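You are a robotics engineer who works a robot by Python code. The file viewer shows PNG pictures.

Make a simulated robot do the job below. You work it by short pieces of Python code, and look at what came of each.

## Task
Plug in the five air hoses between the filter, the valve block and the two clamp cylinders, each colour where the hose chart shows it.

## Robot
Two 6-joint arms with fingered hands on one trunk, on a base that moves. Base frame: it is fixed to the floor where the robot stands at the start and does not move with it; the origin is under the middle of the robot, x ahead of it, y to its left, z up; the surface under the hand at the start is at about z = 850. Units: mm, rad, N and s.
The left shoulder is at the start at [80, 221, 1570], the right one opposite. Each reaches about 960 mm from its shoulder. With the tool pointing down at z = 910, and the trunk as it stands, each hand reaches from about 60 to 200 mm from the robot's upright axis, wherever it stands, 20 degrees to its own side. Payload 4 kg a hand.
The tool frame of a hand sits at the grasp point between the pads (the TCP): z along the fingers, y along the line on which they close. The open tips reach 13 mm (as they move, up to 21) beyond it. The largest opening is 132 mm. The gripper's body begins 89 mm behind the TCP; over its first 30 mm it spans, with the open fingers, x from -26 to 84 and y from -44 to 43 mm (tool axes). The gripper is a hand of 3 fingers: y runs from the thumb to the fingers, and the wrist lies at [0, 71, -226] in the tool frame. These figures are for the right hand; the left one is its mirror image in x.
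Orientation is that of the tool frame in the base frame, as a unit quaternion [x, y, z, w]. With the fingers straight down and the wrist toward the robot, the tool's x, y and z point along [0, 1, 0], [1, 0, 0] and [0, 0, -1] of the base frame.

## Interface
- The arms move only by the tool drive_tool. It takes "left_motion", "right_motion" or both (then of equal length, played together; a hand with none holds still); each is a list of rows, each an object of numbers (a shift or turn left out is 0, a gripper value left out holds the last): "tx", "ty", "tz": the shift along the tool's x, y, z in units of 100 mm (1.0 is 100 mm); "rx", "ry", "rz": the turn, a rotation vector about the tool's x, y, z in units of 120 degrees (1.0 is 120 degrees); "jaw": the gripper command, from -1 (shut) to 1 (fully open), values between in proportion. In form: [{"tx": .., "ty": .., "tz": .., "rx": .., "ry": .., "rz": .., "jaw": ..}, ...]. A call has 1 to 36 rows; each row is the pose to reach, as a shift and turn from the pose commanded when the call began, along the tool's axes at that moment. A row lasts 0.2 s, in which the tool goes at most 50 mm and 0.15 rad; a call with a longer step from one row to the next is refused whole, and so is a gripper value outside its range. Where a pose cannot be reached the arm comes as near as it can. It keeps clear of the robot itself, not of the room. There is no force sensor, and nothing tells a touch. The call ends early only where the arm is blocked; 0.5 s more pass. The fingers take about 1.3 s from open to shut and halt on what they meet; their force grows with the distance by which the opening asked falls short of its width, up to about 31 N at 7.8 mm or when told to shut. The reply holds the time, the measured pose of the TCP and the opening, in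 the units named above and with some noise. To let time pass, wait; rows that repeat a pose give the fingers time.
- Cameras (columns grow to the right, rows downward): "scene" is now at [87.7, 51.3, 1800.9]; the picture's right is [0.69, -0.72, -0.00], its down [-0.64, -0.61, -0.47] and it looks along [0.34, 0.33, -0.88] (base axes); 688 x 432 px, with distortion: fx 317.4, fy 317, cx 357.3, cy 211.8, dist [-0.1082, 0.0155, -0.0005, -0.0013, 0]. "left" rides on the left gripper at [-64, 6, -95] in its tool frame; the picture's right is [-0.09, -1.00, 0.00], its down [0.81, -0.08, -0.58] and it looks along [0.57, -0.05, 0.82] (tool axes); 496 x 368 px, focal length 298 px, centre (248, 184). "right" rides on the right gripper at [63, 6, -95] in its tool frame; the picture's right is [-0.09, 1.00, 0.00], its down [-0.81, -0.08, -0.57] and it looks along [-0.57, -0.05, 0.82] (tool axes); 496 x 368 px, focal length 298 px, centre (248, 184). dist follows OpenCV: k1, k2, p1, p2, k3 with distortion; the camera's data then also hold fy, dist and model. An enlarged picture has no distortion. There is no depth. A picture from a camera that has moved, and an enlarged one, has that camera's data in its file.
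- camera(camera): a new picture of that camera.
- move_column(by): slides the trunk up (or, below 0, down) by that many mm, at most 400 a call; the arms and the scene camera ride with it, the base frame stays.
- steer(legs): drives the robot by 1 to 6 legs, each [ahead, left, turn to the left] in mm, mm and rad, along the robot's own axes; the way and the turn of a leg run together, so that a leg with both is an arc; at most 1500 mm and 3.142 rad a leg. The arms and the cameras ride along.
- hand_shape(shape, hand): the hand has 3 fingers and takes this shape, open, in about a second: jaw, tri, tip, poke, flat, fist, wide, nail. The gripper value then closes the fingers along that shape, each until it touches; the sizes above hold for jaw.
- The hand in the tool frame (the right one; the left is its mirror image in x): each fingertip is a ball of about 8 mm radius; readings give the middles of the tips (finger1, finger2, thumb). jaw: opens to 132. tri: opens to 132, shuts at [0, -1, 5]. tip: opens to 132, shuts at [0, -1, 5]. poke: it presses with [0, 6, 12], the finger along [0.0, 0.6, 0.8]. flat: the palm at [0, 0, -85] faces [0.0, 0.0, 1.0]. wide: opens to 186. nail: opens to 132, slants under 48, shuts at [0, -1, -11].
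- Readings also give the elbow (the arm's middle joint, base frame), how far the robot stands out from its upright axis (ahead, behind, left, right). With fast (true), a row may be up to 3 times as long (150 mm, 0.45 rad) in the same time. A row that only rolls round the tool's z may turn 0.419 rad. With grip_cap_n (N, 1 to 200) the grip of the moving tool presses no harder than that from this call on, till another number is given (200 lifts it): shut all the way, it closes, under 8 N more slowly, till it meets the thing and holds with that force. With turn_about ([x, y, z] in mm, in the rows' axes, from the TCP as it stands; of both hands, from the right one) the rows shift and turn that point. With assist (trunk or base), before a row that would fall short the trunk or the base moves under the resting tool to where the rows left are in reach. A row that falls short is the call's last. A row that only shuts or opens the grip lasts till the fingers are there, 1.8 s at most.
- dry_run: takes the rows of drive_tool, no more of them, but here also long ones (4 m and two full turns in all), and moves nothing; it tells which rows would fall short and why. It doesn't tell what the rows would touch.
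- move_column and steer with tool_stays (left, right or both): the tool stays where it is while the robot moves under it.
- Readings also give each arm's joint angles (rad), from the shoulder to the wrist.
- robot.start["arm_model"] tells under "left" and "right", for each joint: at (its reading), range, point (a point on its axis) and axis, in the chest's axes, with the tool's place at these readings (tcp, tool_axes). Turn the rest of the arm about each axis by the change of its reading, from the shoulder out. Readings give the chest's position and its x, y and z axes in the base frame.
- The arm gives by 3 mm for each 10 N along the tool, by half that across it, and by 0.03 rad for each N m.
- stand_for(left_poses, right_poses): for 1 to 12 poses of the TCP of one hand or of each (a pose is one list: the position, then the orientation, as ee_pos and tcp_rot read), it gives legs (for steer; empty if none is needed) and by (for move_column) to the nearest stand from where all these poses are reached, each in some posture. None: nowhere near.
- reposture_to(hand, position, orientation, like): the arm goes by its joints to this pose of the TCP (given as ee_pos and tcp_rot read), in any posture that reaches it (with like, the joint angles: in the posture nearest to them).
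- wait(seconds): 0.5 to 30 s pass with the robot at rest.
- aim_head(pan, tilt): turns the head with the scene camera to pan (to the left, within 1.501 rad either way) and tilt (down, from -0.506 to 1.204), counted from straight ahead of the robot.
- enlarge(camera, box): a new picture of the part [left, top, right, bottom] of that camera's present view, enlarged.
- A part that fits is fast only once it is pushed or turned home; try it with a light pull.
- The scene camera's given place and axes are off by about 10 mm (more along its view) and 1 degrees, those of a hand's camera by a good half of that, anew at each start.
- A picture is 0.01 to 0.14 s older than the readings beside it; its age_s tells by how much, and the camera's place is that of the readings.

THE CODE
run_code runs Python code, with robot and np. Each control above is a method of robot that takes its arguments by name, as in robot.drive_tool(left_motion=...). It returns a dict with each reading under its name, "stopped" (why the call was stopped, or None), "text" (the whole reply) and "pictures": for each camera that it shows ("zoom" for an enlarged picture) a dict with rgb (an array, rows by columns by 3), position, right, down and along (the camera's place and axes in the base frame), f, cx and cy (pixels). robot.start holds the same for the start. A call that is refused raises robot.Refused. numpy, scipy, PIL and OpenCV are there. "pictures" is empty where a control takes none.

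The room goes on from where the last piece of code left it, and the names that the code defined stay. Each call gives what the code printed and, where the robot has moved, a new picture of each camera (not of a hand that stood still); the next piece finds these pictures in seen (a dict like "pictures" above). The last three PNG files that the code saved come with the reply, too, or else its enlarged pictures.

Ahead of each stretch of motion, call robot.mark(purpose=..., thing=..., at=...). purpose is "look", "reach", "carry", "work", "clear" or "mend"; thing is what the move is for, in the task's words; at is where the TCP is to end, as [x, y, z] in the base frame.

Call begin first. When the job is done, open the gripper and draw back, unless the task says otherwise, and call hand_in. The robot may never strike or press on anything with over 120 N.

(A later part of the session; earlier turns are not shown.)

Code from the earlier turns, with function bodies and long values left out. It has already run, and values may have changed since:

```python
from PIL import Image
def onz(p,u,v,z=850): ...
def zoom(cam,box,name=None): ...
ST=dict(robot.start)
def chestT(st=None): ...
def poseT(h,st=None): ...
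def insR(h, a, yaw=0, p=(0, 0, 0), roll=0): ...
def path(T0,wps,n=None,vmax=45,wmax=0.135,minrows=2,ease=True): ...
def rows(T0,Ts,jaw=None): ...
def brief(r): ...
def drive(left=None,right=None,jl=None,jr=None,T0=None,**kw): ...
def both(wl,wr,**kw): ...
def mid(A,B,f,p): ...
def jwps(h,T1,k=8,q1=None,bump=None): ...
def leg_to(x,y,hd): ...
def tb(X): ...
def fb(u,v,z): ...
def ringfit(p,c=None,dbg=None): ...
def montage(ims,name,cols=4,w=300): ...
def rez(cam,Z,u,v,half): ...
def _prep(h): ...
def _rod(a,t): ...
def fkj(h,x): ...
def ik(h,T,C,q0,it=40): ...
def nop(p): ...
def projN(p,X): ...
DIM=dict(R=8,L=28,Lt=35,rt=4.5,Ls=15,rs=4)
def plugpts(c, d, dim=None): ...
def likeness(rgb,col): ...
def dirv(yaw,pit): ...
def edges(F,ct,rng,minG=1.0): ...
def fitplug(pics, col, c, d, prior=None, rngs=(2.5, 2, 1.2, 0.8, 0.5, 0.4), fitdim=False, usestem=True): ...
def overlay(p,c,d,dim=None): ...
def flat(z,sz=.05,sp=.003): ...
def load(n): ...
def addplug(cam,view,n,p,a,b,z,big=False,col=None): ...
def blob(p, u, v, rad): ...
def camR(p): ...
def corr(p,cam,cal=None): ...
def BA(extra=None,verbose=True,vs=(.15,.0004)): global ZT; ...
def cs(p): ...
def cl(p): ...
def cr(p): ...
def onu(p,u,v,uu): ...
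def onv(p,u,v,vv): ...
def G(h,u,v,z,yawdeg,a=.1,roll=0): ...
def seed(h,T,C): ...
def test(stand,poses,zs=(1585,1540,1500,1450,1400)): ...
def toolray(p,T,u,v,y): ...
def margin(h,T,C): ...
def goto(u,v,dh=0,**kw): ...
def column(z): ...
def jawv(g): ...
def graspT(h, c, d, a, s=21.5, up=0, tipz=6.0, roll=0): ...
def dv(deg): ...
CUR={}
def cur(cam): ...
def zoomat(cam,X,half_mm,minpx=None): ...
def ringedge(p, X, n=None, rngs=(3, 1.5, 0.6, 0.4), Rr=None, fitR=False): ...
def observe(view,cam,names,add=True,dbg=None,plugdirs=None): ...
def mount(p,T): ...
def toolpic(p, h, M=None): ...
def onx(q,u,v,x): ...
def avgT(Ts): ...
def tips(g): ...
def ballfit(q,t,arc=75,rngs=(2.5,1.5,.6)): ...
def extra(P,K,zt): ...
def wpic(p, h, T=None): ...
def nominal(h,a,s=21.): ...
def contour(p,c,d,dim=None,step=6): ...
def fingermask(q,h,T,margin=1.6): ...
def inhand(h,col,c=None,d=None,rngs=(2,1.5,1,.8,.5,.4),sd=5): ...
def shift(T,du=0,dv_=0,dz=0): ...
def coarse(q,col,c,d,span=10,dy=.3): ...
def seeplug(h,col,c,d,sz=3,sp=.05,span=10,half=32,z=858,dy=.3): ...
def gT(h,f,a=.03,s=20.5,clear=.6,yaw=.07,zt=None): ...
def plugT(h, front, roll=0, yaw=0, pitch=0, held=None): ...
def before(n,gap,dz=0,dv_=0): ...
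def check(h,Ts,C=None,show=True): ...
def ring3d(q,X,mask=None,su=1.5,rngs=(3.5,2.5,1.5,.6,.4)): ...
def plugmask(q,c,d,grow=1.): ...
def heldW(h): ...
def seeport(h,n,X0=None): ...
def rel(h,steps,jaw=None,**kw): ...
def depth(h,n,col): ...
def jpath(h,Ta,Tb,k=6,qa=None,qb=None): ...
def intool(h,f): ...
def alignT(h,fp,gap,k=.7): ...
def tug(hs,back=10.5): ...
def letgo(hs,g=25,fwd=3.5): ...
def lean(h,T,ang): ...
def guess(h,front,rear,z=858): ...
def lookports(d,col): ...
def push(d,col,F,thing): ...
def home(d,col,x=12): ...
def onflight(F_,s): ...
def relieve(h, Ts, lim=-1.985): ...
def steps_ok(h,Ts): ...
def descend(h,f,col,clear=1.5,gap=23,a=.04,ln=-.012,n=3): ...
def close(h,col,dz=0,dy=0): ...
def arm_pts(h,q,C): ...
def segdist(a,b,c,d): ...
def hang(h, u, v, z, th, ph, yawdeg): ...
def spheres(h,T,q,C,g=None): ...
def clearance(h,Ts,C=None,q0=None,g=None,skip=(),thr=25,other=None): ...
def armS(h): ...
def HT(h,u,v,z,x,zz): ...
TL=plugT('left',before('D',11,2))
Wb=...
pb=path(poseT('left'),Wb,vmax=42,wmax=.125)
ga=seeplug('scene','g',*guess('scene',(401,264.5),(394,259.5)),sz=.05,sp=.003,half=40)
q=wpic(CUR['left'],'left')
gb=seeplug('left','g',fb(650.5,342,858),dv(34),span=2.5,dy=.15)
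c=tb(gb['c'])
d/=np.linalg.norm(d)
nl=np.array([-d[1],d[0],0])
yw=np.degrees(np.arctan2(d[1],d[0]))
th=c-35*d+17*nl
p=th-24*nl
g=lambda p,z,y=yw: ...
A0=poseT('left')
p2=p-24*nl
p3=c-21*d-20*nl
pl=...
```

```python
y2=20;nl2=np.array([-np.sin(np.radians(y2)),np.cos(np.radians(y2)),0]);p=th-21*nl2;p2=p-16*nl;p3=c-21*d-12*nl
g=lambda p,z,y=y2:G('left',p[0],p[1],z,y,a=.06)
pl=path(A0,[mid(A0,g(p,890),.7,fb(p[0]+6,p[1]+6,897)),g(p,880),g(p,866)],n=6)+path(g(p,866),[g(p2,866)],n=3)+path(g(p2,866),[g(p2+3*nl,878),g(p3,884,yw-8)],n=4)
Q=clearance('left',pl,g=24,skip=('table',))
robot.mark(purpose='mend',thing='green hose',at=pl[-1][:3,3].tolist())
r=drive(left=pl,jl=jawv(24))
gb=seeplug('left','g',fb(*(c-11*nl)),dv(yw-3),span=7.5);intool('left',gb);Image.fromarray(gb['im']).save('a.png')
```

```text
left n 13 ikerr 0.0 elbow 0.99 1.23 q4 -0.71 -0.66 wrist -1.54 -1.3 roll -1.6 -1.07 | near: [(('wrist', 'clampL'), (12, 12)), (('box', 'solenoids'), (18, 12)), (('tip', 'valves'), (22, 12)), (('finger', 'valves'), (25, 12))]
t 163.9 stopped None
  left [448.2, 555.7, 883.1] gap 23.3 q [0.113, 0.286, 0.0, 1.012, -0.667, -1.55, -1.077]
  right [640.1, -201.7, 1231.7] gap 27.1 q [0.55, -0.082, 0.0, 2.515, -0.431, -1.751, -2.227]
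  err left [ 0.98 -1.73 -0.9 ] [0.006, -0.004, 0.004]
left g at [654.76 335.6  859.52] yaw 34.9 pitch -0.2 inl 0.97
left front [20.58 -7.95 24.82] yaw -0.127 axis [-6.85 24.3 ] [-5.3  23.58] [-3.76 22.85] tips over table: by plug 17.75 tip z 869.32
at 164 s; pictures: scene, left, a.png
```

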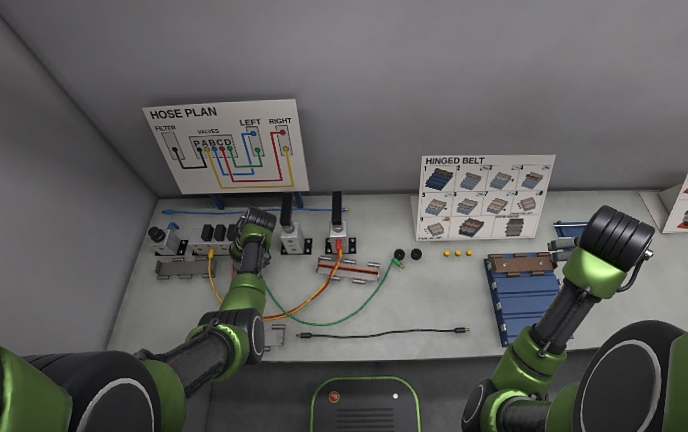

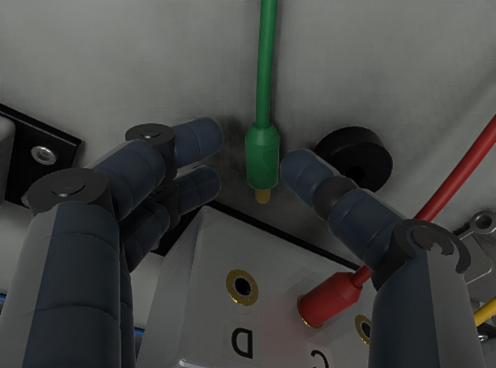

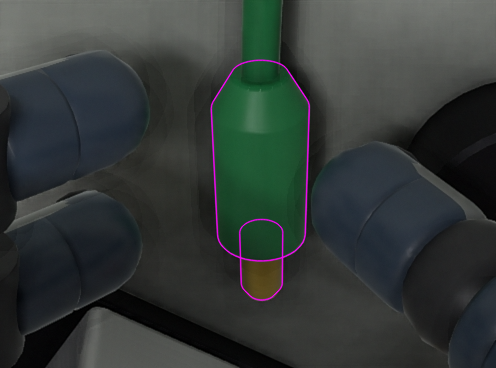

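```python
T=lean('left',gT('left',gb,a=.04,s=21,clear=1.4),-.01)
print('thumb to roller',np.linalg.norm(tb(T[:3,:3]@tips(21)[2]+T[:3,3])[:2]-[623.2,368]))
T1=mid(poseT('left'),T,.8,T[:3,3]+[0,0,14]);p=path(poseT('left'),[T1,T],n=4);Q=clearance('left',p,g=21,skip=('table',))
robot.mark(purpose='mend',thing='green hose',at=T[:3,3].tolist())
drive(left=p,jl=jawv(20.5))
gb=seeplug('left','g',gb['c'],gb['d'],span=2.5);intool('left',gb);Image.fromarray(gb['im']).save('a.png')
```

```text
thumb to roller 27.72121076320468
left n 4 ikerr 0.0 elbow 0.84 0.97 q4 -0.66 -0.65 wrist -1.55 -1.52 roll -1.06 -1.0 | near: [(('wrist', 'clampL'), (-2, 3)), (('box', 'solenoids'), (12, 3)), (('wrist', 'rodL'), (15, 3)), (('finger', 'valves'), (20, 2)), (('tip', 'valves'), (21, 2))]
t 165.4 stopped None
  left [444.4, 562.1, 864.7] gap 20.7 q [0.133, 0.335, 0.0, 0.89, -0.653, -1.524, -1.011]
  right [640.1, -201.8, 1231.7] gap 27.1 q [0.55, -0.082, 0.0, 2.515, -0.431, -1.751, -2.227]
  err left [ 0.16  2.2  -1.75] [-0.005, 0.006, 0.002]
left g at [655.68 336.04 857.57] yaw 34.9 pitch 0.1 inl 0.93
left front [19.92  0.05  8.05] yaw -0.071 axis [0.61 7.7 ] [1.46 7.17] [2.31 6.64] tips over table: by plug 1.49 tip z 851.06
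at 165 s; pictures: scene, left, a.png
```

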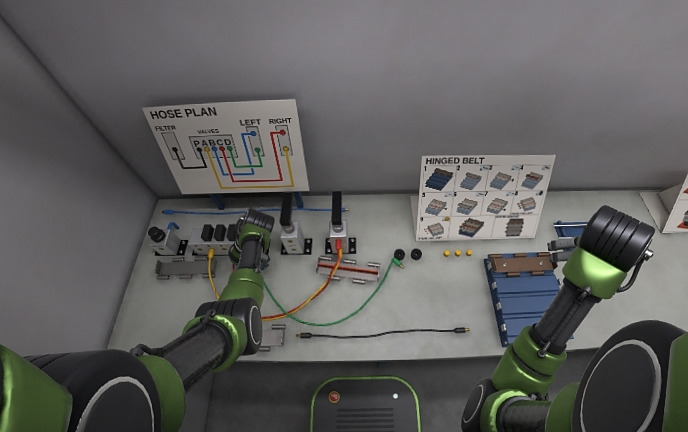

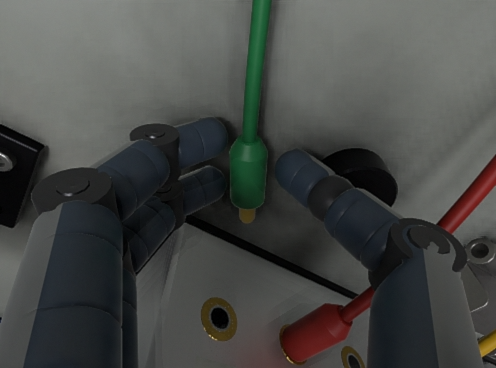

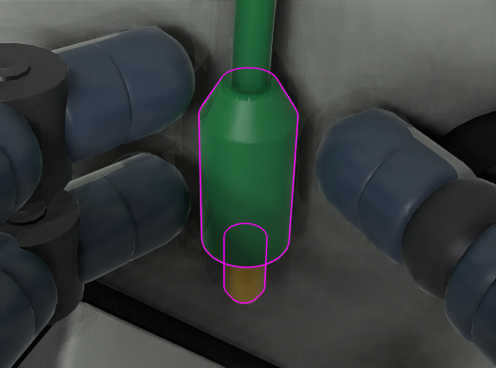

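```python
def close(h,col,dz=0,dy=0,back=0):
    T=shift(poseT(h),0,0,dz);T[:3,3]+=T[:3,1]*dy+T[:3,0]*back*(-1 if h=='left' else 1)
    drive(**{h:[T]*4},jl=[None,None,-1,-1],jr=[None,None,-1,-1]);print(ST[h+'_fingertips'])
    Image.fromarray(inhand(h,col)).save('a.png')
close('left','g',-.2,.8,1.0)
```

```text
t 167.3 stopped None
  left [442.9, 561.3, 865.1] gap 10.6 q [0.129, 0.335, 0.0, 0.887, -0.653, -1.524, -1.007]
  right [640.2, -201.5, 1231.7] gap 27.1 q [0.55, -0.082, 0.0, 2.515, -0.431, -1.751, -2.227]
  err left [-1.59  0.48  0.65] [-0.0, 0.0, 0.0]
[[-11.5, 11.7, 5.1], [12.1, 12.6, 5.0], [0.2, -11.1, 2.1]]
left front [20.93 -0.18  6.43] pitch a 0.026 yaw -0.111 axis at front finger/thumb/rear [0.82 6.2 ] [2.15 5.9 ] [3.49 5.59] inl 0.84 49
at 167 s; pictures: scene, left, a.png
```

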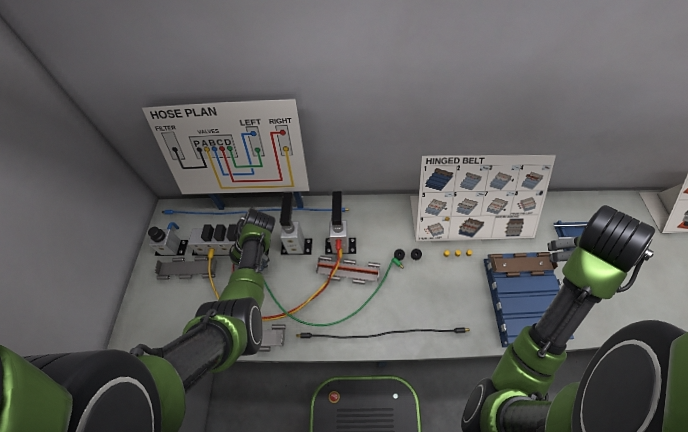

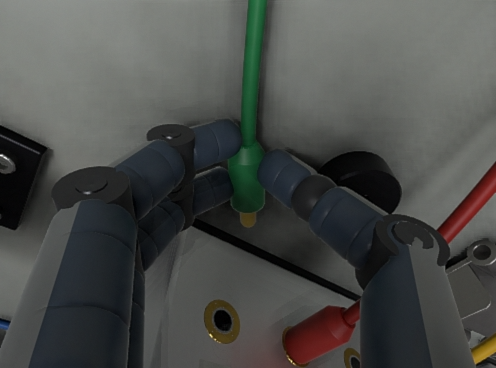

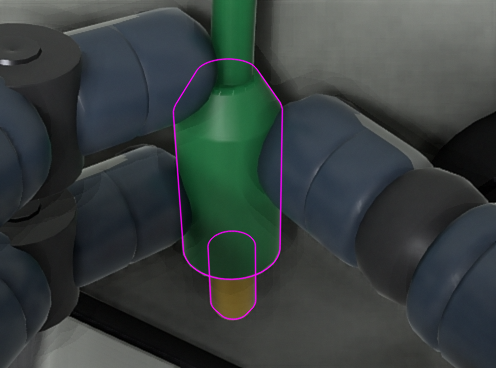

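```python
A0=poseT('left');A1=shift(A0,-1,0,4);TL=plugT('left',before('D',9,0))
pl=[A1]+path(A1,[mid(A0,TL,.35,fb(633,327,893)),TL],vmax=20,wmax=.1);Q=clearance('left',pl,skip=('table',))
robot.mark(purpose='carry',thing='green hose',at=TL[:3,3].tolist())
r=drive(left=pl);print(ST['left_fingertips'])
F=lookports({'left':'D'},'g')
```

```text
left n 9 ikerr 0.0 elbow 0.88 1.22 q4 -0.72 -0.65 wrist -1.52 -1.24 roll -1.68 -1.01 | near: [(('wrist', 'clampL'), (3, 0)), (('box', 'solenoids'), (14, 0)), (('finger', 'valves'), (20, 0)), (('wrist', 'rodL'), (20, 0)), (('tip', 'valves'), (25, 8))]
t 169.6 stopped None
  left [440.6, 581.6, 907.4] gap 10.6 q [0.18, 0.175, 0.0, 1.244, -0.705, -1.25, -1.674]
  right [640.2, -201.6, 1231.7] gap 27.1 q [0.55, -0.08, 0.0, 2.515, -0.431, -1.751, -2.227]
  err left [ 1.92 -2.09  0.75] [0.001, -0.0, -0.0]
[[-11.5, 11.7, 5.1], [12.1, 12.6, 5.0], [0.2, -11.1, 2.1]]
left front [21.77 -0.29  7.49] pitch a 0.01 yaw -0.111 axis at front finger/thumb/rear [0.8  7.39] [2.13 7.26] [3.46 7.14] inl 0.86 49
left D port [686.58 344.36 901.32] vs map [ 0.33 -1.18  0.57] inl 0.89 73 | port - tip [7.59 1.48 0.65] plug yaw,pitch 0.0 0.015
at 170 s; pictures: scene, left, a.png
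```

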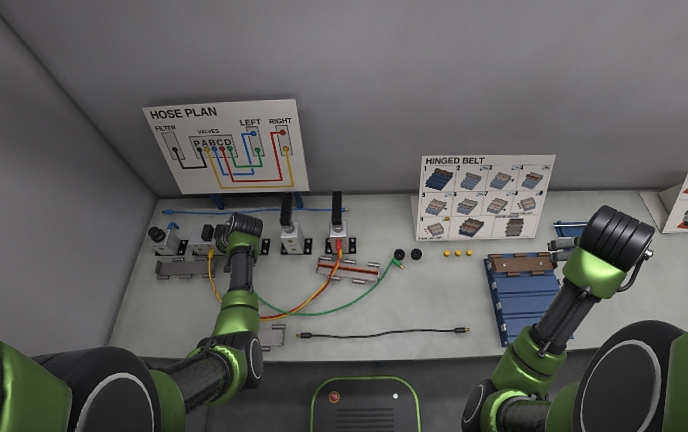

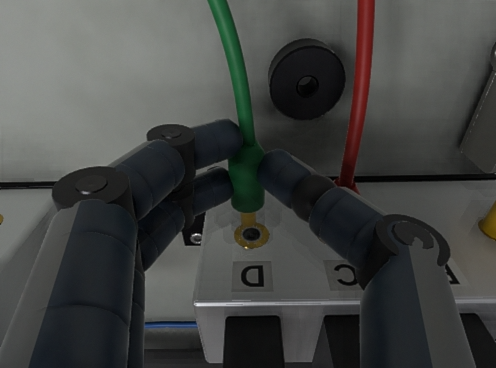

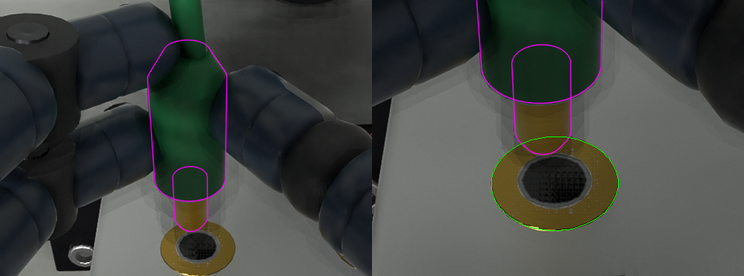

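```python
def push(d,col,F,thing):
    hs=list(d);off={}
    for h in hs:
        c,dd=heldW(h);off[h]=tb(F[h]['X']-(c+dd*DIM['Ls']))
    robot.mark(purpose='work',thing=thing,at=shift(poseT(hs[0]),off[hs[0]][0]+14)[:3,3].tolist())
    drive(**{h:[shift(poseT(h),x,off[h][1],off[h][2]) for x in(max(off[h][0]-4,off[h][0]*.3),off[h][0]-.5,off[h][0]+3,off[h][0]+6.5,off[h][0]+10)] for h in hs})
    ims=[depth(h,d[h],col) for h in hs];print([ST[h+'_fingertips'] for h in hs])
    im=np.vstack(ims);Image.fromarray(im).resize((im.shape[1]*3//4,im.shape[0]*3//4),Image.LANCZOS).save('a.png')
push({'left':'D'},'g',F,'green hose')
```

```text
t 171.0 stopped None
  left [451.3, 590.3, 906.2] gap 10.6 q [0.176, 0.22, 0.0, 1.183, -0.709, -1.243, -1.665]
  right [639.4, -202.0, 1231.9] gap 27.1 q [0.548, -0.08, 0.0, 2.515, -0.431, -1.751, -2.227]
  err left [-4.67  0.02 -1.85] [0.003, -0.004, 0.0]
left D gap 9.19 port-front [ 9.26 -0.25 -0.09] slip [-0.75 -0.24  0.19] inl 1.0 0.89 61
[[[-11.5, 11.7, 5.1], [12.1, 12.6, 5.0], [0.2, -11.1, 2.1]]]
at 171 s; pictures: scene, left, a.png
```

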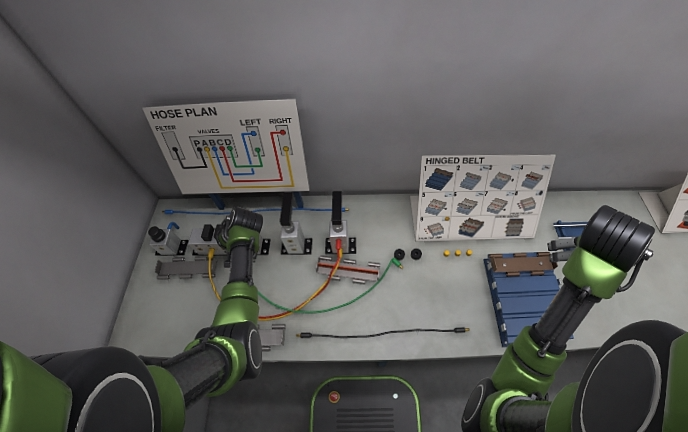

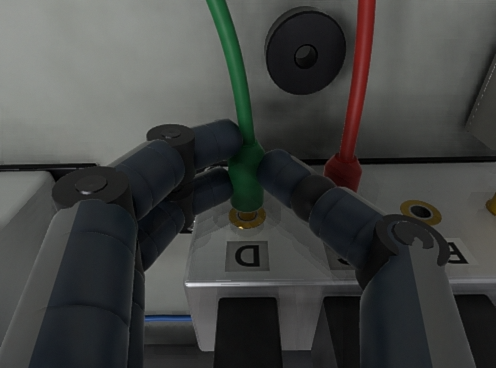

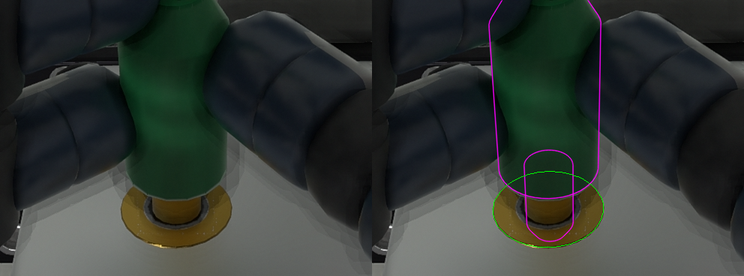

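```python
home({'left':'D'},'g',12.5)
```

```text
t 172.2 stopped None
  left [460.4, 593.2, 907.0] gap 11.0 q [0.173, 0.257, 0.0, 1.129, -0.712, -1.239, -1.653]
  right [639.5, -202.0, 1231.9] gap 27.1 q [0.546, -0.079, 0.0, 2.512, -0.433, -1.751, -2.225]
  err left [-2.26 -2.31  0.8 ] [-0.003, -0.005, -0.0]
left D gap -0.31 port-front [-1.45 -1.09  1.36] slip [0.13 0.83 0.15] inl 0.86 1.0 11
[[[-11.5, 11.7, 5.1], [12.1, 12.6, 5.0], [0.2, -11.1, 2.1]]] [ 119.34  -22.61 1585.2 ]
at 172 s; pictures: scene, left, a.png
```

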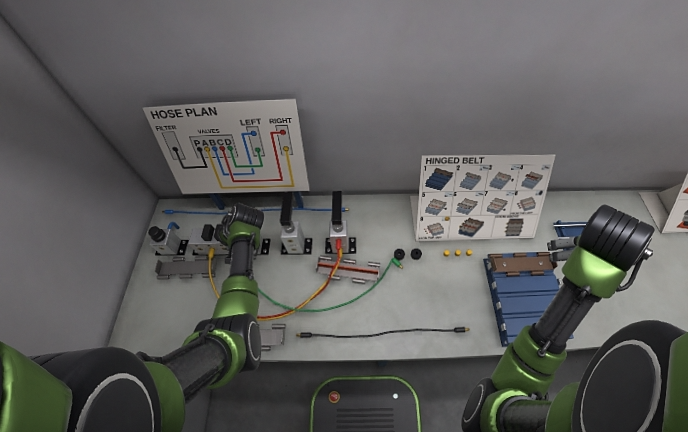

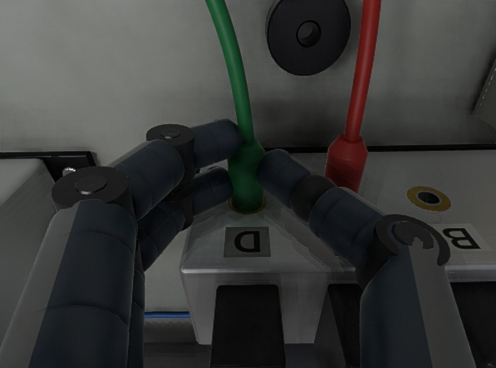

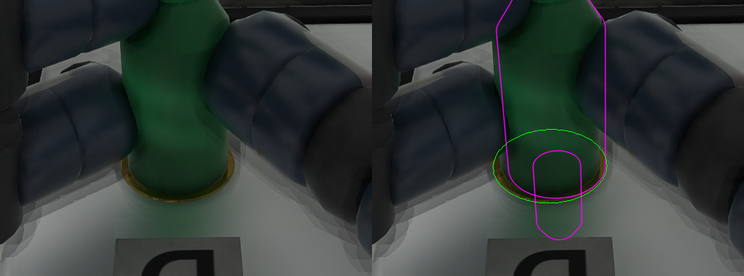

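```python
mv=tug(['left'])
if mv['left']>-2.5:
    robot.mark(purpose='clear',thing='green hose',at=poseT('left')[:3,3].tolist())
    letgo(['left'],g=22)
ga=seeplug('scene','g',ga['c'],ga['d'],sz=.05,sp=.003,half=70);Image.fromarray(ga['im']).save('b.png')
q=cs(ga['p']);print(ga['p']['rgb'].shape)
```

```text
t 173.2 stopped None
  left [461.5, 591.1, 906.9] gap 10.7 q [0.175, 0.234, 0.0, 1.168, -0.709, -1.237, -1.656]
  right [639.6, -201.7, 1231.5] gap 27.1 q [0.55, -0.082, 0.0, 2.515, -0.431, -1.752, -2.227]
  err left [10.64  2.28 -0.1 ] [0.002, 0.011, 0.0]
tool moved {'left': 0.1} chest 4.4
t 174.3 stopped None
  left [461.6, 591.6, 907.4] gap 22.2 q [0.175, 0.241, 0.0, 1.155, -0.71, -1.237, -1.655]
  right [639.7, -201.8, 1231.9] gap 27.1 q [0.55, -0.082, 0.0, 2.515, -0.431, -1.751, -2.227]
  err left [-3.08 -0.96  0.5 ] [-0.0, -0.0, -0.0]
scene g at [ 636.58 -142.93  857.99] yaw -137.4 pitch 0.1 inl 0.61
(433, 688, 3)
at 174 s; pictures: scene, left, a.png, b.png
```

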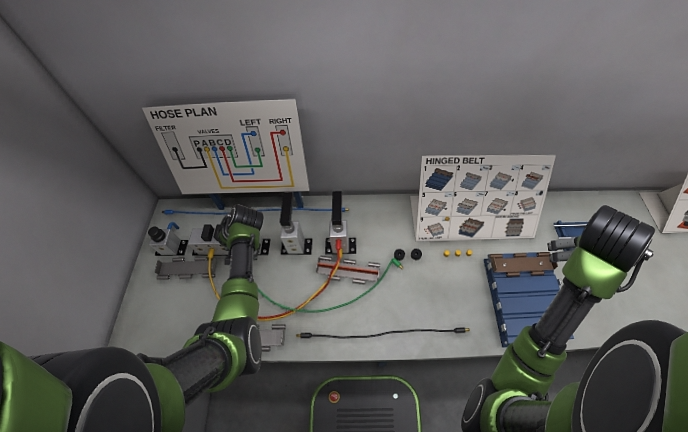

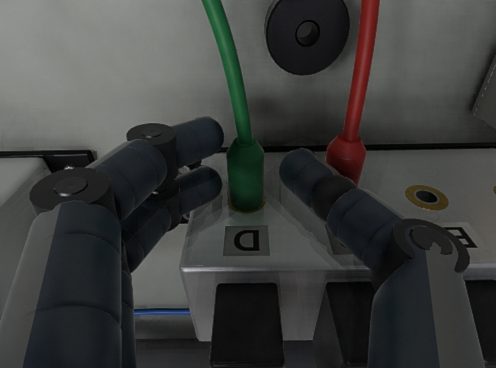

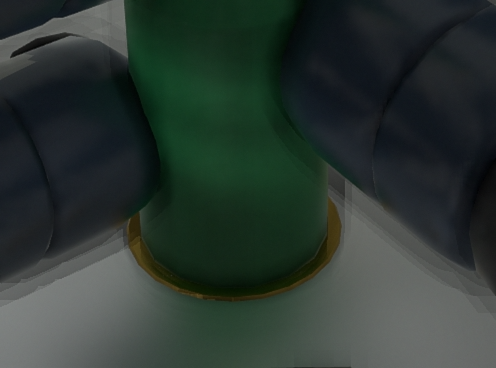

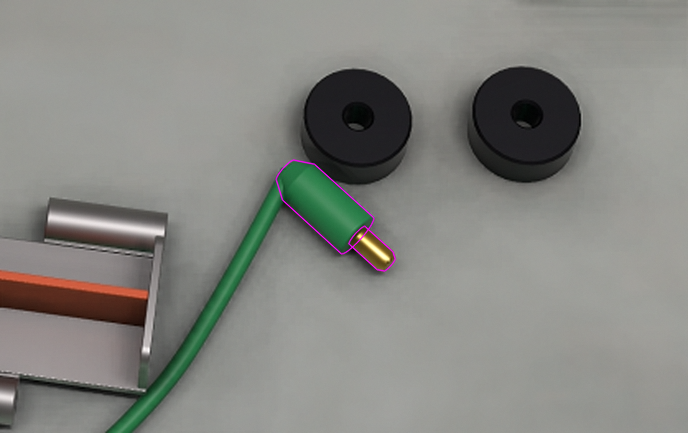

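```python
Zg=zoom('scene',[290,240,430,345],'a.png');q=cs(Zg)
im=Zg['rgb'].astype(np.float32);m=(im[...,1]-(im[...,0]+im[...,2])/2>18)
pts=[]
for x in range(20,520,40):
    ys=np.nonzero(m[:,x])[0]
    if len(ys):pts.append(tb(onz(q,x,ys.mean(),853)))
print(np.array(pts).round().tolist())
```

```text
[[497.0, 233.0, 853.0], [496.0, 202.0, 853.0], [497.0, 172.0, 853.0], [515.0, 143.0, 853.0], [530.0, 113.0, 853.0], [501.0, 81.0, 853.0], [565.0, 52.0, 853.0], [519.0, 21.0, 853.0], [536.0, -10.0, 853.0], [557.0, -42.0, 853.0], [586.0, -75.0, 853.0], [640.0, -110.0, 853.0], [645.0, -143.0, 853.0]]
at 174 s; pictures: a.png
```

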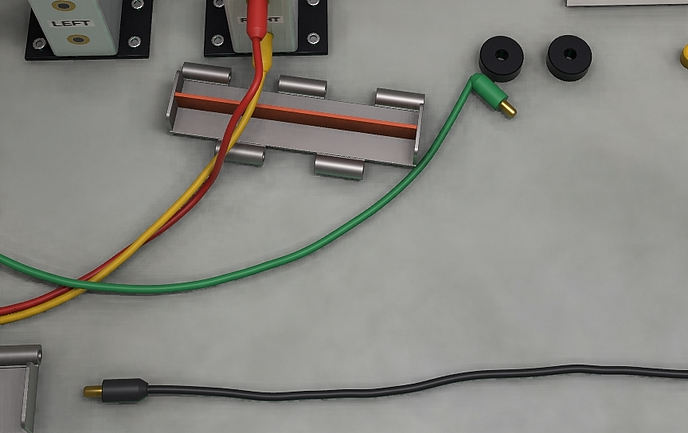

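```python
def byThumb(u,v,z,y,g=15):
    nl=np.array([-np.sin(np.radians(y)),np.cos(np.radians(y))]);p=np.array([u,v])-nl*(9+g/2);return G('left',p[0],p[1],z,y,a=.0)
A0=poseT('left');S0_=byThumb(546,2,864.8,-58)
W=[shift(A0,-5,0,28),mid(A0,S0_,.15,fb(610,320,975)),mid(A0,S0_,.7,fb(535,100,965)),shift(S0_,0,3,35),shift(S0_,0,0,14)]
pl=path(A0,W,vmax=42);Q=clearance('left',pl,g=20,skip=('table',),other=[armS('right')]*len(pl))
robot.mark(purpose='mend',thing='green hose',at=W[-1][:3,3].tolist())
r=drive(left=pl,jl=[jawv(22)]*3+[jawv(17)]*(len(pl)-3))
q=wpic(cur('left'),'left');T=poseT('left');print([tb(T[:3,:3]@t+T[:3,3]).round(1).tolist() for t in tips(17)])
im=CUR['left']['rgb'].astype(np.float32);m=(im[...,1]-(im[...,0]+im[...,2])/2>14)
print([tb(onz(q,np.nonzero(m[y])[0].mean(),y,853)).round().tolist() for y in range(100,260,25) if m[y].any()])
```

```text
left n 13 ikerr 0.0 elbow 1.23 1.79 q4 -0.71 -0.65 wrist -1.43 -1.23 roll -1.92 -1.66 | near: [(('tip', 'valves'), (5, 0)), (('finger', 'valves'), (10, 0)), (('finger', 'trayR'), (10, 12)), (('finger', 'solenoids'), (16, 0)), (('tip', 'solenoids'), (20, 0)), (('tip', 'trayR'), (22, 11))]
t 177.4 stopped None
  left [486.5, 216.0, 881.9] gap 16.3 q [-0.723, -0.003, 0.0, 1.386, -0.703, -1.248, -1.667]
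  right [641.5, -203.4, 1231.0] gap 27.1 q [0.548, -0.08, 0.0, 2.513, -0.431, -1.751, -2.227]
  err left [0.11 0.35 3.1 ] [-0.007, -0.002, -0.006]
[[524.7, -25.4, 877.0], [511.9, -5.2, 877.0], [547.0, 2.9, 877.8]]
[[523.0, 11.0, 853.0], [529.0, 1.0, 853.0], [536.0, -11.0, 853.0], [544.0, -24.0, 853.0], [554.0, -38.0, 853.0], [566.0, -53.0, 853.0], [581.0, -69.0, 853.0]]
at 177 s; pictures: scene, left
```

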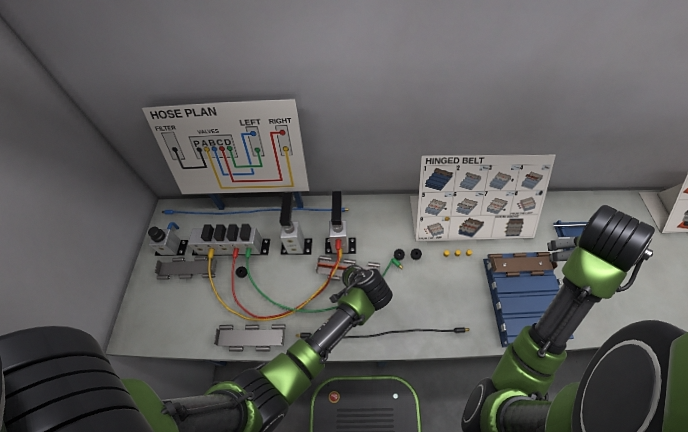

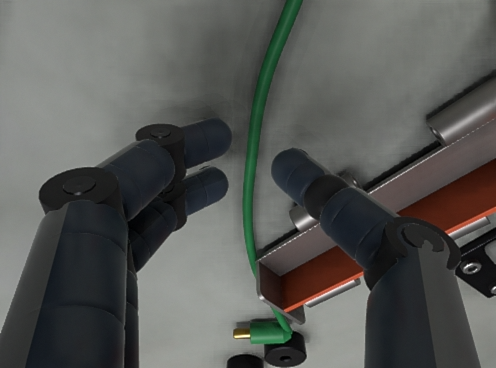

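```python
a0=byThumb(546,2,864.7,-58,17);a1=byThumb(503,-58,864.7,-52,17);a2=byThumb(488,-183,864.7,-40,17)
e1=shift(byThumb(490,-182,884,-38,20),0,0,0);e2=G('left',555,-165,892,-8,a=.04)
pl=path(poseT('left'),[a0],n=3)+path(a0,[a1,a2],vmax=24)+path(a2,[e1,e2],vmax=28)
Q=clearance('left',pl,g=20,skip=('table',),other=[armS('right')]*len(pl))
robot.mark(purpose='mend',thing='green hose',at=e2[:3,3].tolist())
r=drive(left=pl,jl=[jawv(17)]*(len(pl)-4)+[jawv(27)]*4)
```

```text
left n 20 ikerr 0.0 elbow 0.33 1.36 q4 -0.72 -0.5 wrist -1.62 -1.2 roll -1.66 -0.65 | near: [(('finger', 'trayR'), (7, 2)), (('tip', 'trayR'), (22, 0))]
t 182.0 stopped None
  left [572.1, 79.9, 890.3] gap 25.5 q [-0.909, 0.684, 0.0, 0.365, -0.506, -1.553, -0.648]
  right [641.6, -203.9, 1230.9] gap 27.1 q [0.548, -0.084, 0.0, 2.515, -0.433, -1.749, -2.225]
  err left [-1.16 -1.48 -1.7 ] [-0.002, 0.0, 0.005]
at 182 s; pictures: scene, left
```

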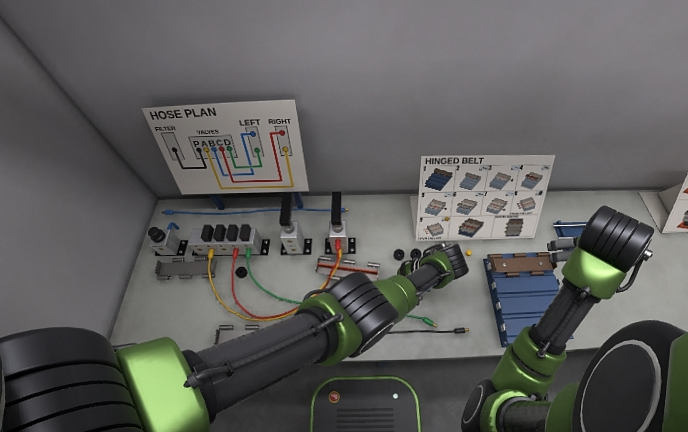

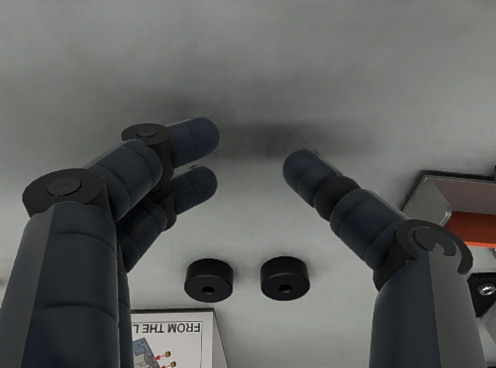

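```python
ga=seeplug('scene','g',*guess('scene',(433,323.5),(423,319)),sz=.05,sp=.003,half=70);Image.fromarray(ga['im']).save('a.png')
q=cs(ga['p']);im=ga['p']['rgb'].astype(np.float32)
for x in range(200,600,60):
    col=im[:,x].mean(1);col[(im[:,x,1]-im[:,x,0])>10]=255;y=np.argmin(col[240:])+240;print(tb(onz(q,x,y,853)).round(),end=' ')
print()
C=chestT()
for h in('left','right'):
  for up in(0,20):
    T=shift(gT(h,ga,a=.04,s=21,clear=1.4),0,0,up);qq,e=ik(h,T,C,seed(h,T,C),it=100);print(h,up,qq,round(e,1))
```

```text
scene g at [ 446.52 -227.43  857.99] yaw -123.2 pitch -0.0 inl 0.6
[ 426. -170.  853.] [ 425. -191.  853.] [ 429. -212.  853.] [ 423. -232.  853.] [ 426. -253.  853.] [ 421. -273.  853.] [ 420. -294.  853.] 
left 0 [-1.04  0.16  0.    1.13 -0.36 -0.65 -2.52] 0.0
left 20 [-1.03  0.13  0.    1.22 -0.33 -0.71 -2.55] 0.0
right 0 [-0.03 -0.09  0.    1.41  0.33 -1.94  0.58] 0.0
right 20 [-0.03 -0.1   0.    1.49  0.34 -2.    0.6 ] 0.0
at 182 s; pictures: a.png
```

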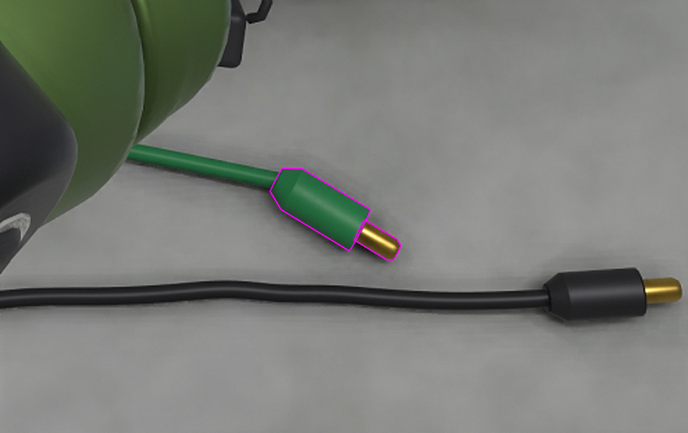

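```python
TL=shift(gT('left',ga,a=.04,s=21,clear=1.4),0,0,21)
W=jpath('left',poseT('left'),TL);W=[shift(T,0,0,max(0,892-T[2,3])) for T in W[:-1]]+[TL]
pl=path(poseT('left'),W,vmax=40,wmax=.135);Q=clearance('left',pl,g=24,skip=('table',),other=[armS('right')]*len(pl))
robot.mark(purpose='reach',thing='green hose',at=TL[:3,3].tolist())
r=drive(left=pl,jl=jawv(24))
ga=seeplug('left','g',ga['c'],ga['d'],span=5);intool('left',ga);Image.fromarray(ga['im']).save('a.png')
```

```text
left n 18 ikerr 0.0 elbow 0.4 1.23 q4 -0.5 -0.33 wrist -1.53 -0.71 roll -2.56 -0.72 | near: []
t 187.1 stopped None
  left [503.7, 1.6, 887.8] gap 23.5 q [-1.044, 0.127, 0.0, 1.236, -0.347, -0.728, -2.541]
  right [641.7, -203.7, 1230.9] gap 27.1 q [0.548, -0.082, 0.0, 2.512, -0.431, -1.749, -2.225]
  err left [-0.44  1.29  1.88] [-0.001, -0.003, -0.007]
left g at [ 447.03 -228.12  860.25] yaw -123.2 pitch 0.3 inl 0.98
left front [21.53 -2.6  28.37] yaw -0.062 axis [-2.   28.06] [-1.25 27.67] [-0.5  27.27] tips over table: by plug 22.19 tip z 874.37
at 187 s; pictures: scene, left, a.png
```

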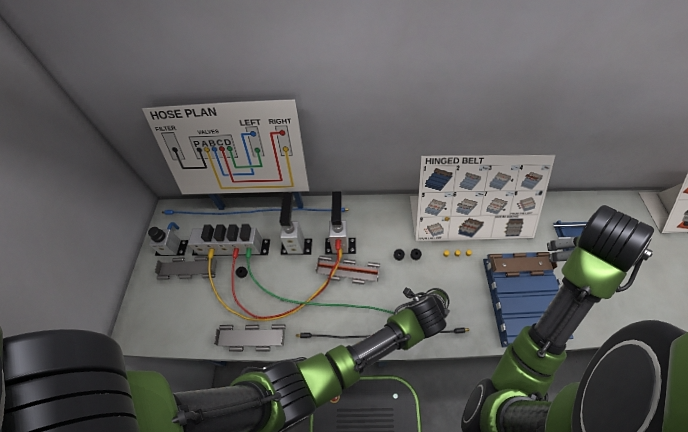

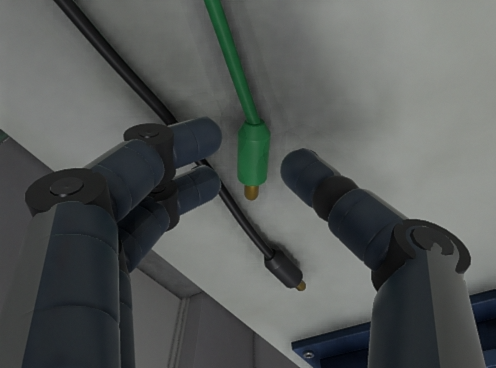

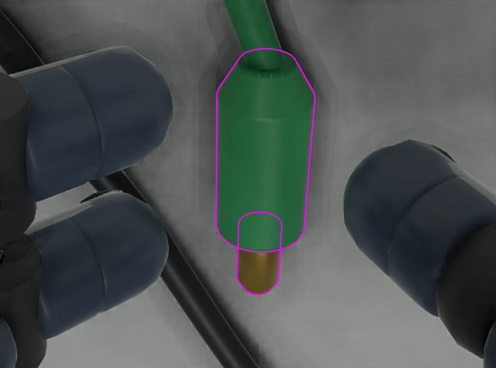

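```python
T=lean('left',gT('left',ga,a=.04,s=21,clear=1.5),-.01);T[:3,3]-=T[:3,1]*1.0
p=path(poseT('left'),[shift(T,0,0,13),T],n=4)
drive(left=p,jl=jawv(20))
ga=seeplug('left','g',ga['c'],ga['d'],span=2.5);intool('left',ga);Image.fromarray(ga['im']).save('a.png')
```

```text
t 188.4 stopped None
  left [504.4, 0.2, 866.5] gap 18.6 q [-1.045, 0.152, 0.0, 1.141, -0.38, -0.648, -2.503]
  right [641.7, -203.8, 1230.9] gap 27.1 q [0.548, -0.082, 0.0, 2.512, -0.433, -1.749, -2.225]
  err left [-1.49  0.52 -0.78] [-0.002, -0.002, 0.003]
left g at [ 446.12 -227.    859.45] yaw -123.3 pitch 0.4 inl 0.95
left front [20.71 -0.32  7.83] yaw -0.071 axis [0.3  7.56] [1.16 7.19] [2.02 6.81] tips over table: by plug 1.58 tip z 852.91
at 188 s; pictures: scene, left, a.png
```

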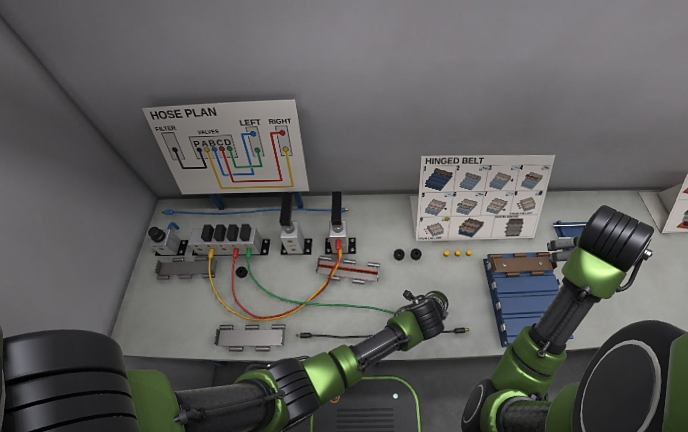

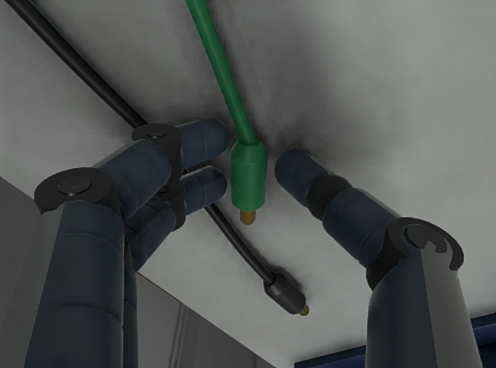

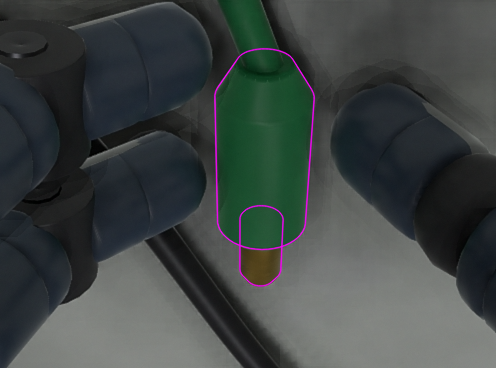

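```python
close('left','g',-.3,.3,0)
```

```text
t 190.0 stopped None
  left [504.7, 1.9, 864.1] gap 9.0 q [-1.044, 0.15, 0.0, 1.141, -0.38, -0.649, -2.503]
  right [641.9, -203.7, 1230.8] gap 27.1 q [0.548, -0.082, 0.0, 2.512, -0.433, -1.747, -2.225]
  err left [ 0.59  1.63 -2.1 ] [0.0, 0.0, 0.0]
[[-11.6, 10.9, 4.5], [12.2, 12.2, 5.3], [-0.3, -11.4, 3.4]]
left front [21.38 -0.7   7.35] pitch a 0.037 yaw -0.124 axis at front finger/thumb/rear [0.47 7.  ] [1.98 6.55] [3.48 6.1 ] inl 0.92 48
at 190 s; pictures: scene, left, a.png
```

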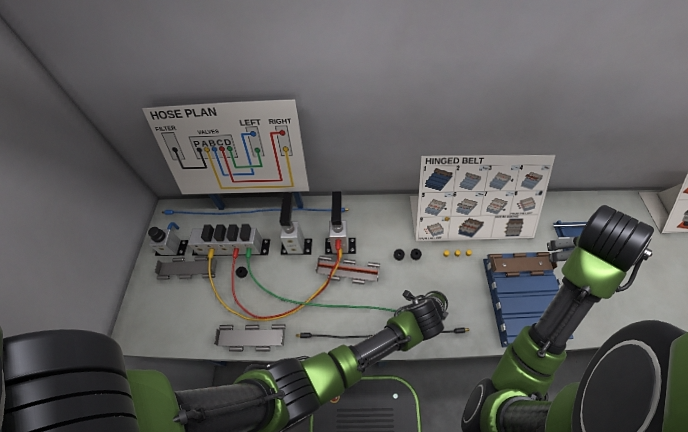

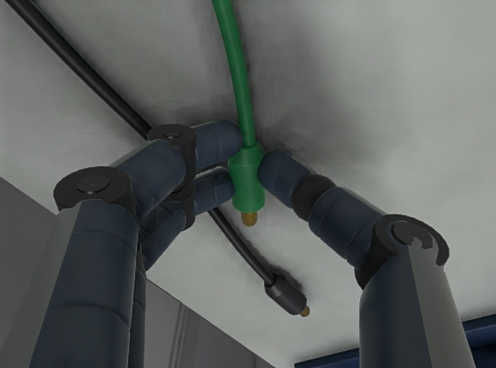

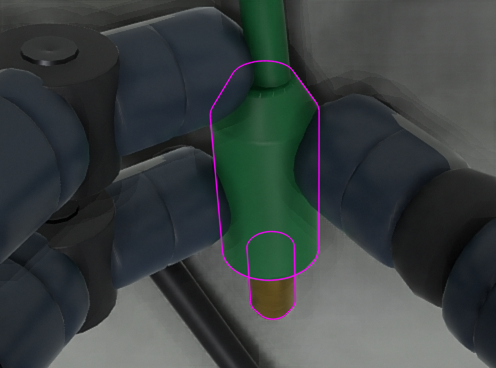

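```python
ROLL={'left':-np.radians(25),'right':0}
A0=poseT('left');A1=shift(A0,0,0,4);TL=plugT('left',before('Ll',9,0),ROLL['left'])
W=[mid(A0,TL,.04,fb(462,-200,905)),mid(A0,TL,.2,fb(465,-110,1030)),mid(A0,TL,.45,fb(470,50,1140)),mid(A0,TL,.7,fb(505,185,1110)),mid(A0,TL,.9,fb(570,215,1000))]
pl=relieve('left',[A1]+path(A1,W,vmax=38,wmax=.12));Q=clearance('left',pl+path(W[-1],[TL,plugT('left',before('Ll',-14.2),ROLL['left'])]),g=10,skip=('table',))
robot.mark(purpose='carry',thing='green hose',at=TL[:3,3].tolist())
r=drive(left=pl);print(ST['left_fingertips'])
Image.fromarray(inhand('left','g')).save('a.png')
```

```text
left n 27 ikerr 0.0 elbow 1.14 2.39 q4 -0.36 -0.15 wrist -1.66 -0.65 roll -2.53 -1.68 | near: [(('tip', 'cylL'), (2, 26)), (('finger', 'cylL'), (3, 26)), (('palm', 'cylL'), (9, 26)), (('palm', 'rodL'), (12, 26)), (('finger', 'rodL'), (14, 26)), (('palm', 'clampL'), (17, 26)), (('box', 'rodL'), (19, 26))]
t 195.4 stopped None
  left [428.5, 432.0, 998.2] gap 7.4 q [0.131, -0.086, 0.0, 1.834, -0.22, -1.501, -2.004]
  right [640.6, -201.2, 1231.8] gap 27.1 q [0.548, -0.082, 0.0, 2.512, -0.431, -1.747, -2.225]
  err left [ 0.02 -1.04 -1.8 ] [-0.002, 0.001, 0.008]
[[-11.6, 10.9, 4.5], [12.5, 13.4, 5.4], [-0.3, -11.4, 3.4]]
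left front [20.97 -0.83  8.11] pitch a 0.05 yaw -0.148 axis at front finger/thumb/rear [0.51 7.66] [2.3  7.06] [4.09 6.45] inl 0.9 50
at 195 s; pictures: scene, left, a.png
```

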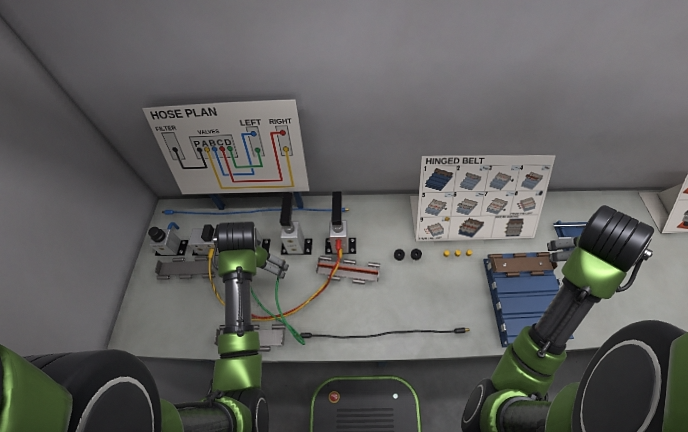

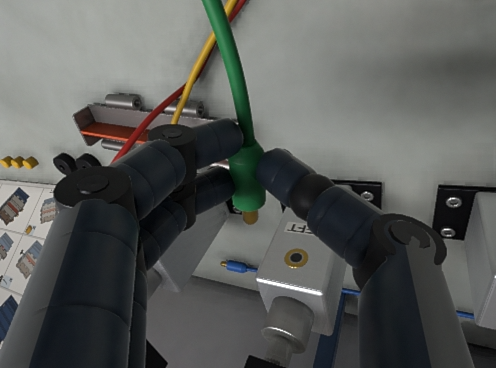

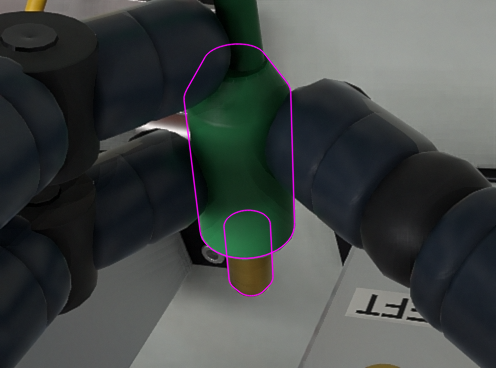

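```python
z=zoom('scene',[205,240,375,360],'a.png')
```

```text
at 195 s; pictures: a.png
```

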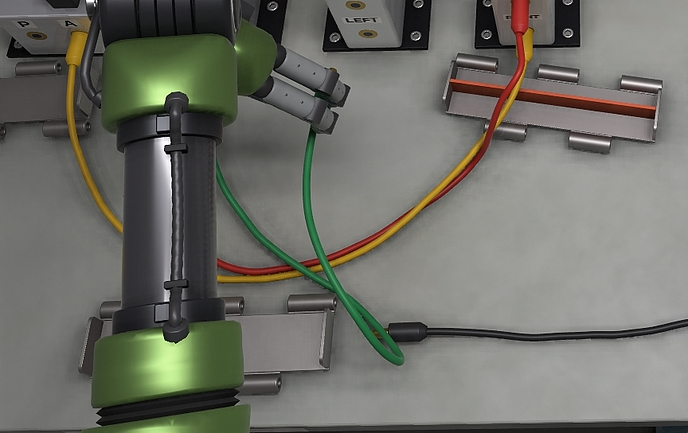

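```python
A0=poseT('left');TL=plugT('left',before('Ll',9,1),ROLL['left'])
W=[mid(A0,TL,.3,fb(570,172,965)),mid(A0,TL,.8,fb(600,185,922)),TL]
pl=path(A0,W,vmax=25,wmax=.1);Q=clearance('left',pl,g=10,skip=('table',))
r=drive(left=pl);print(ST['left_fingertips'])
F=lookports({'left':'Ll'},'g')
```

```text
left n 8 ikerr 0.0 elbow 1.26 1.81 q4 -0.26 -0.23 wrist -1.49 -1.26 roll -1.96 -1.7 | near: [(('box', 'rodL'), (25, 7))]
t 197.6 stopped None
  left [499.4, 454.1, 898.1] gap 7.5 q [0.093, 0.138, 0.0, 1.281, -0.253, -1.272, -1.698]
  right [640.2, -201.4, 1232.0] gap 27.1 q [0.55, -0.084, 0.0, 2.513, -0.431, -1.747, -2.225]
  err left [1.23 0.48 1.73] [-0.004, -0.004, -0.004]
[[-11.6, 10.9, 4.5], [12.5, 13.4, 5.4], [0.1, -10.0, 2.9]]
left front [21.77 -1.05  8.76] pitch a 0.026 yaw -0.154 axis at front finger/thumb/rear [0.47 8.51] [2.34 8.19] [4.21 7.88] inl 0.83 48
left Ll port [686.92 199.56 891.41] vs map [ 0.57 -0.05  1.48] inl 0.85 72 | port - tip [ 7.41 -0.07 -0.74] plug yaw,pitch 0.018 0.013
at 198 s; pictures: scene, left, a.png
```

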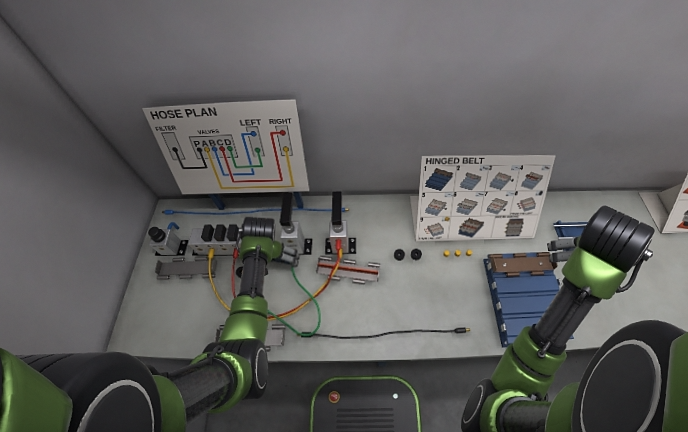

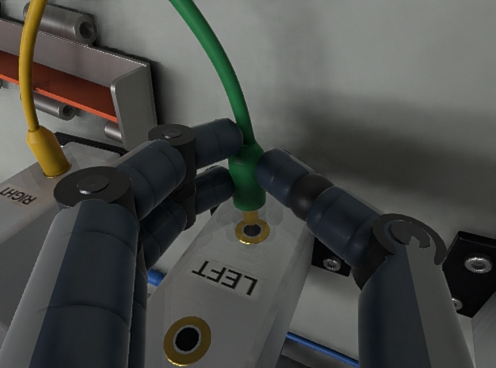

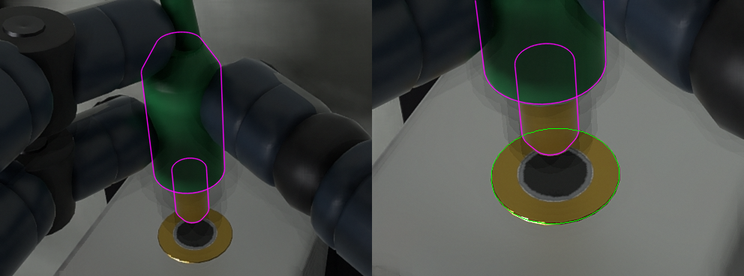

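```python
push({'left':'Ll'},'g',F,'green hose')
```

```text
t 199.2 stopped None
  left [514.2, 458.5, 896.7] gap 7.7 q [0.087, 0.192, 0.0, 1.208, -0.257, -1.26, -1.689]
  right [640.1, -201.3, 1232.0] gap 27.1 q [0.548, -0.082, 0.0, 2.512, -0.431, -1.747, -2.225]
  err left [-1.06 -2.8  -0.66] [0.003, -0.003, -0.003]
left Ll gap 6.78 port-front [6.13 0.5  0.58] slip [-0.08  0.02  0.26] inl 0.89 0.87 46
[[[-12.3, 11.4, 6.5], [12.5, 13.4, 5.4], [0.0, -10.1, 2.3]]]
at 199 s; pictures: scene, left, a.png
```

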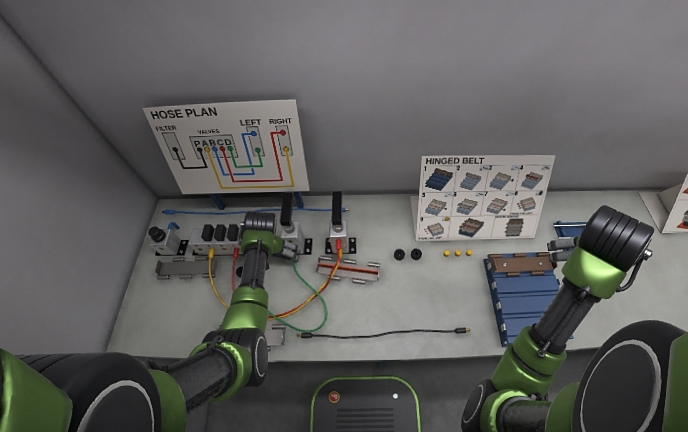

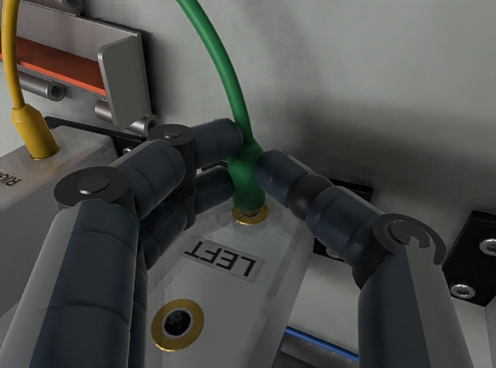

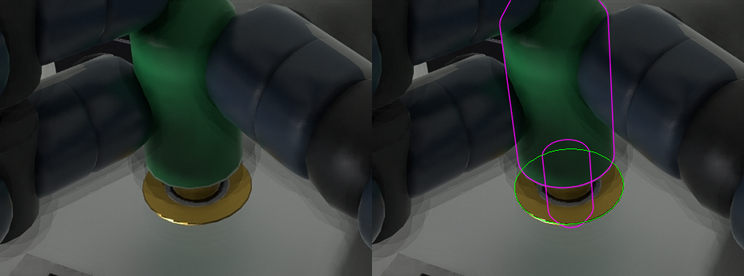

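```python
home({'left':'Ll'},'g',11.5)
```

```text
t 200.4 stopped None
  left [518.9, 462.8, 895.7] gap 8.1 q [0.087, 0.222, 0.0, 1.166, -0.257, -1.255, -1.691]
  right [639.0, -202.5, 1232.0] gap 27.1 q [0.546, -0.082, 0.0, 2.51, -0.433, -1.747, -2.224]
  err left [-5.75 -0.49 -1.  ] [-0.003, -0.007, 0.0]
left Ll gap -0.49 port-front [-0.89 -0.63  0.83] slip [0.65 0.99 0.42] inl 0.7 1.0 15
[[[-12.3, 11.4, 6.5], [12.5, 13.4, 5.4], [0.0, -10.1, 2.3]]] [ 119.07  -22.48 1587.9 ]
at 200 s; pictures: scene, left, a.png
```

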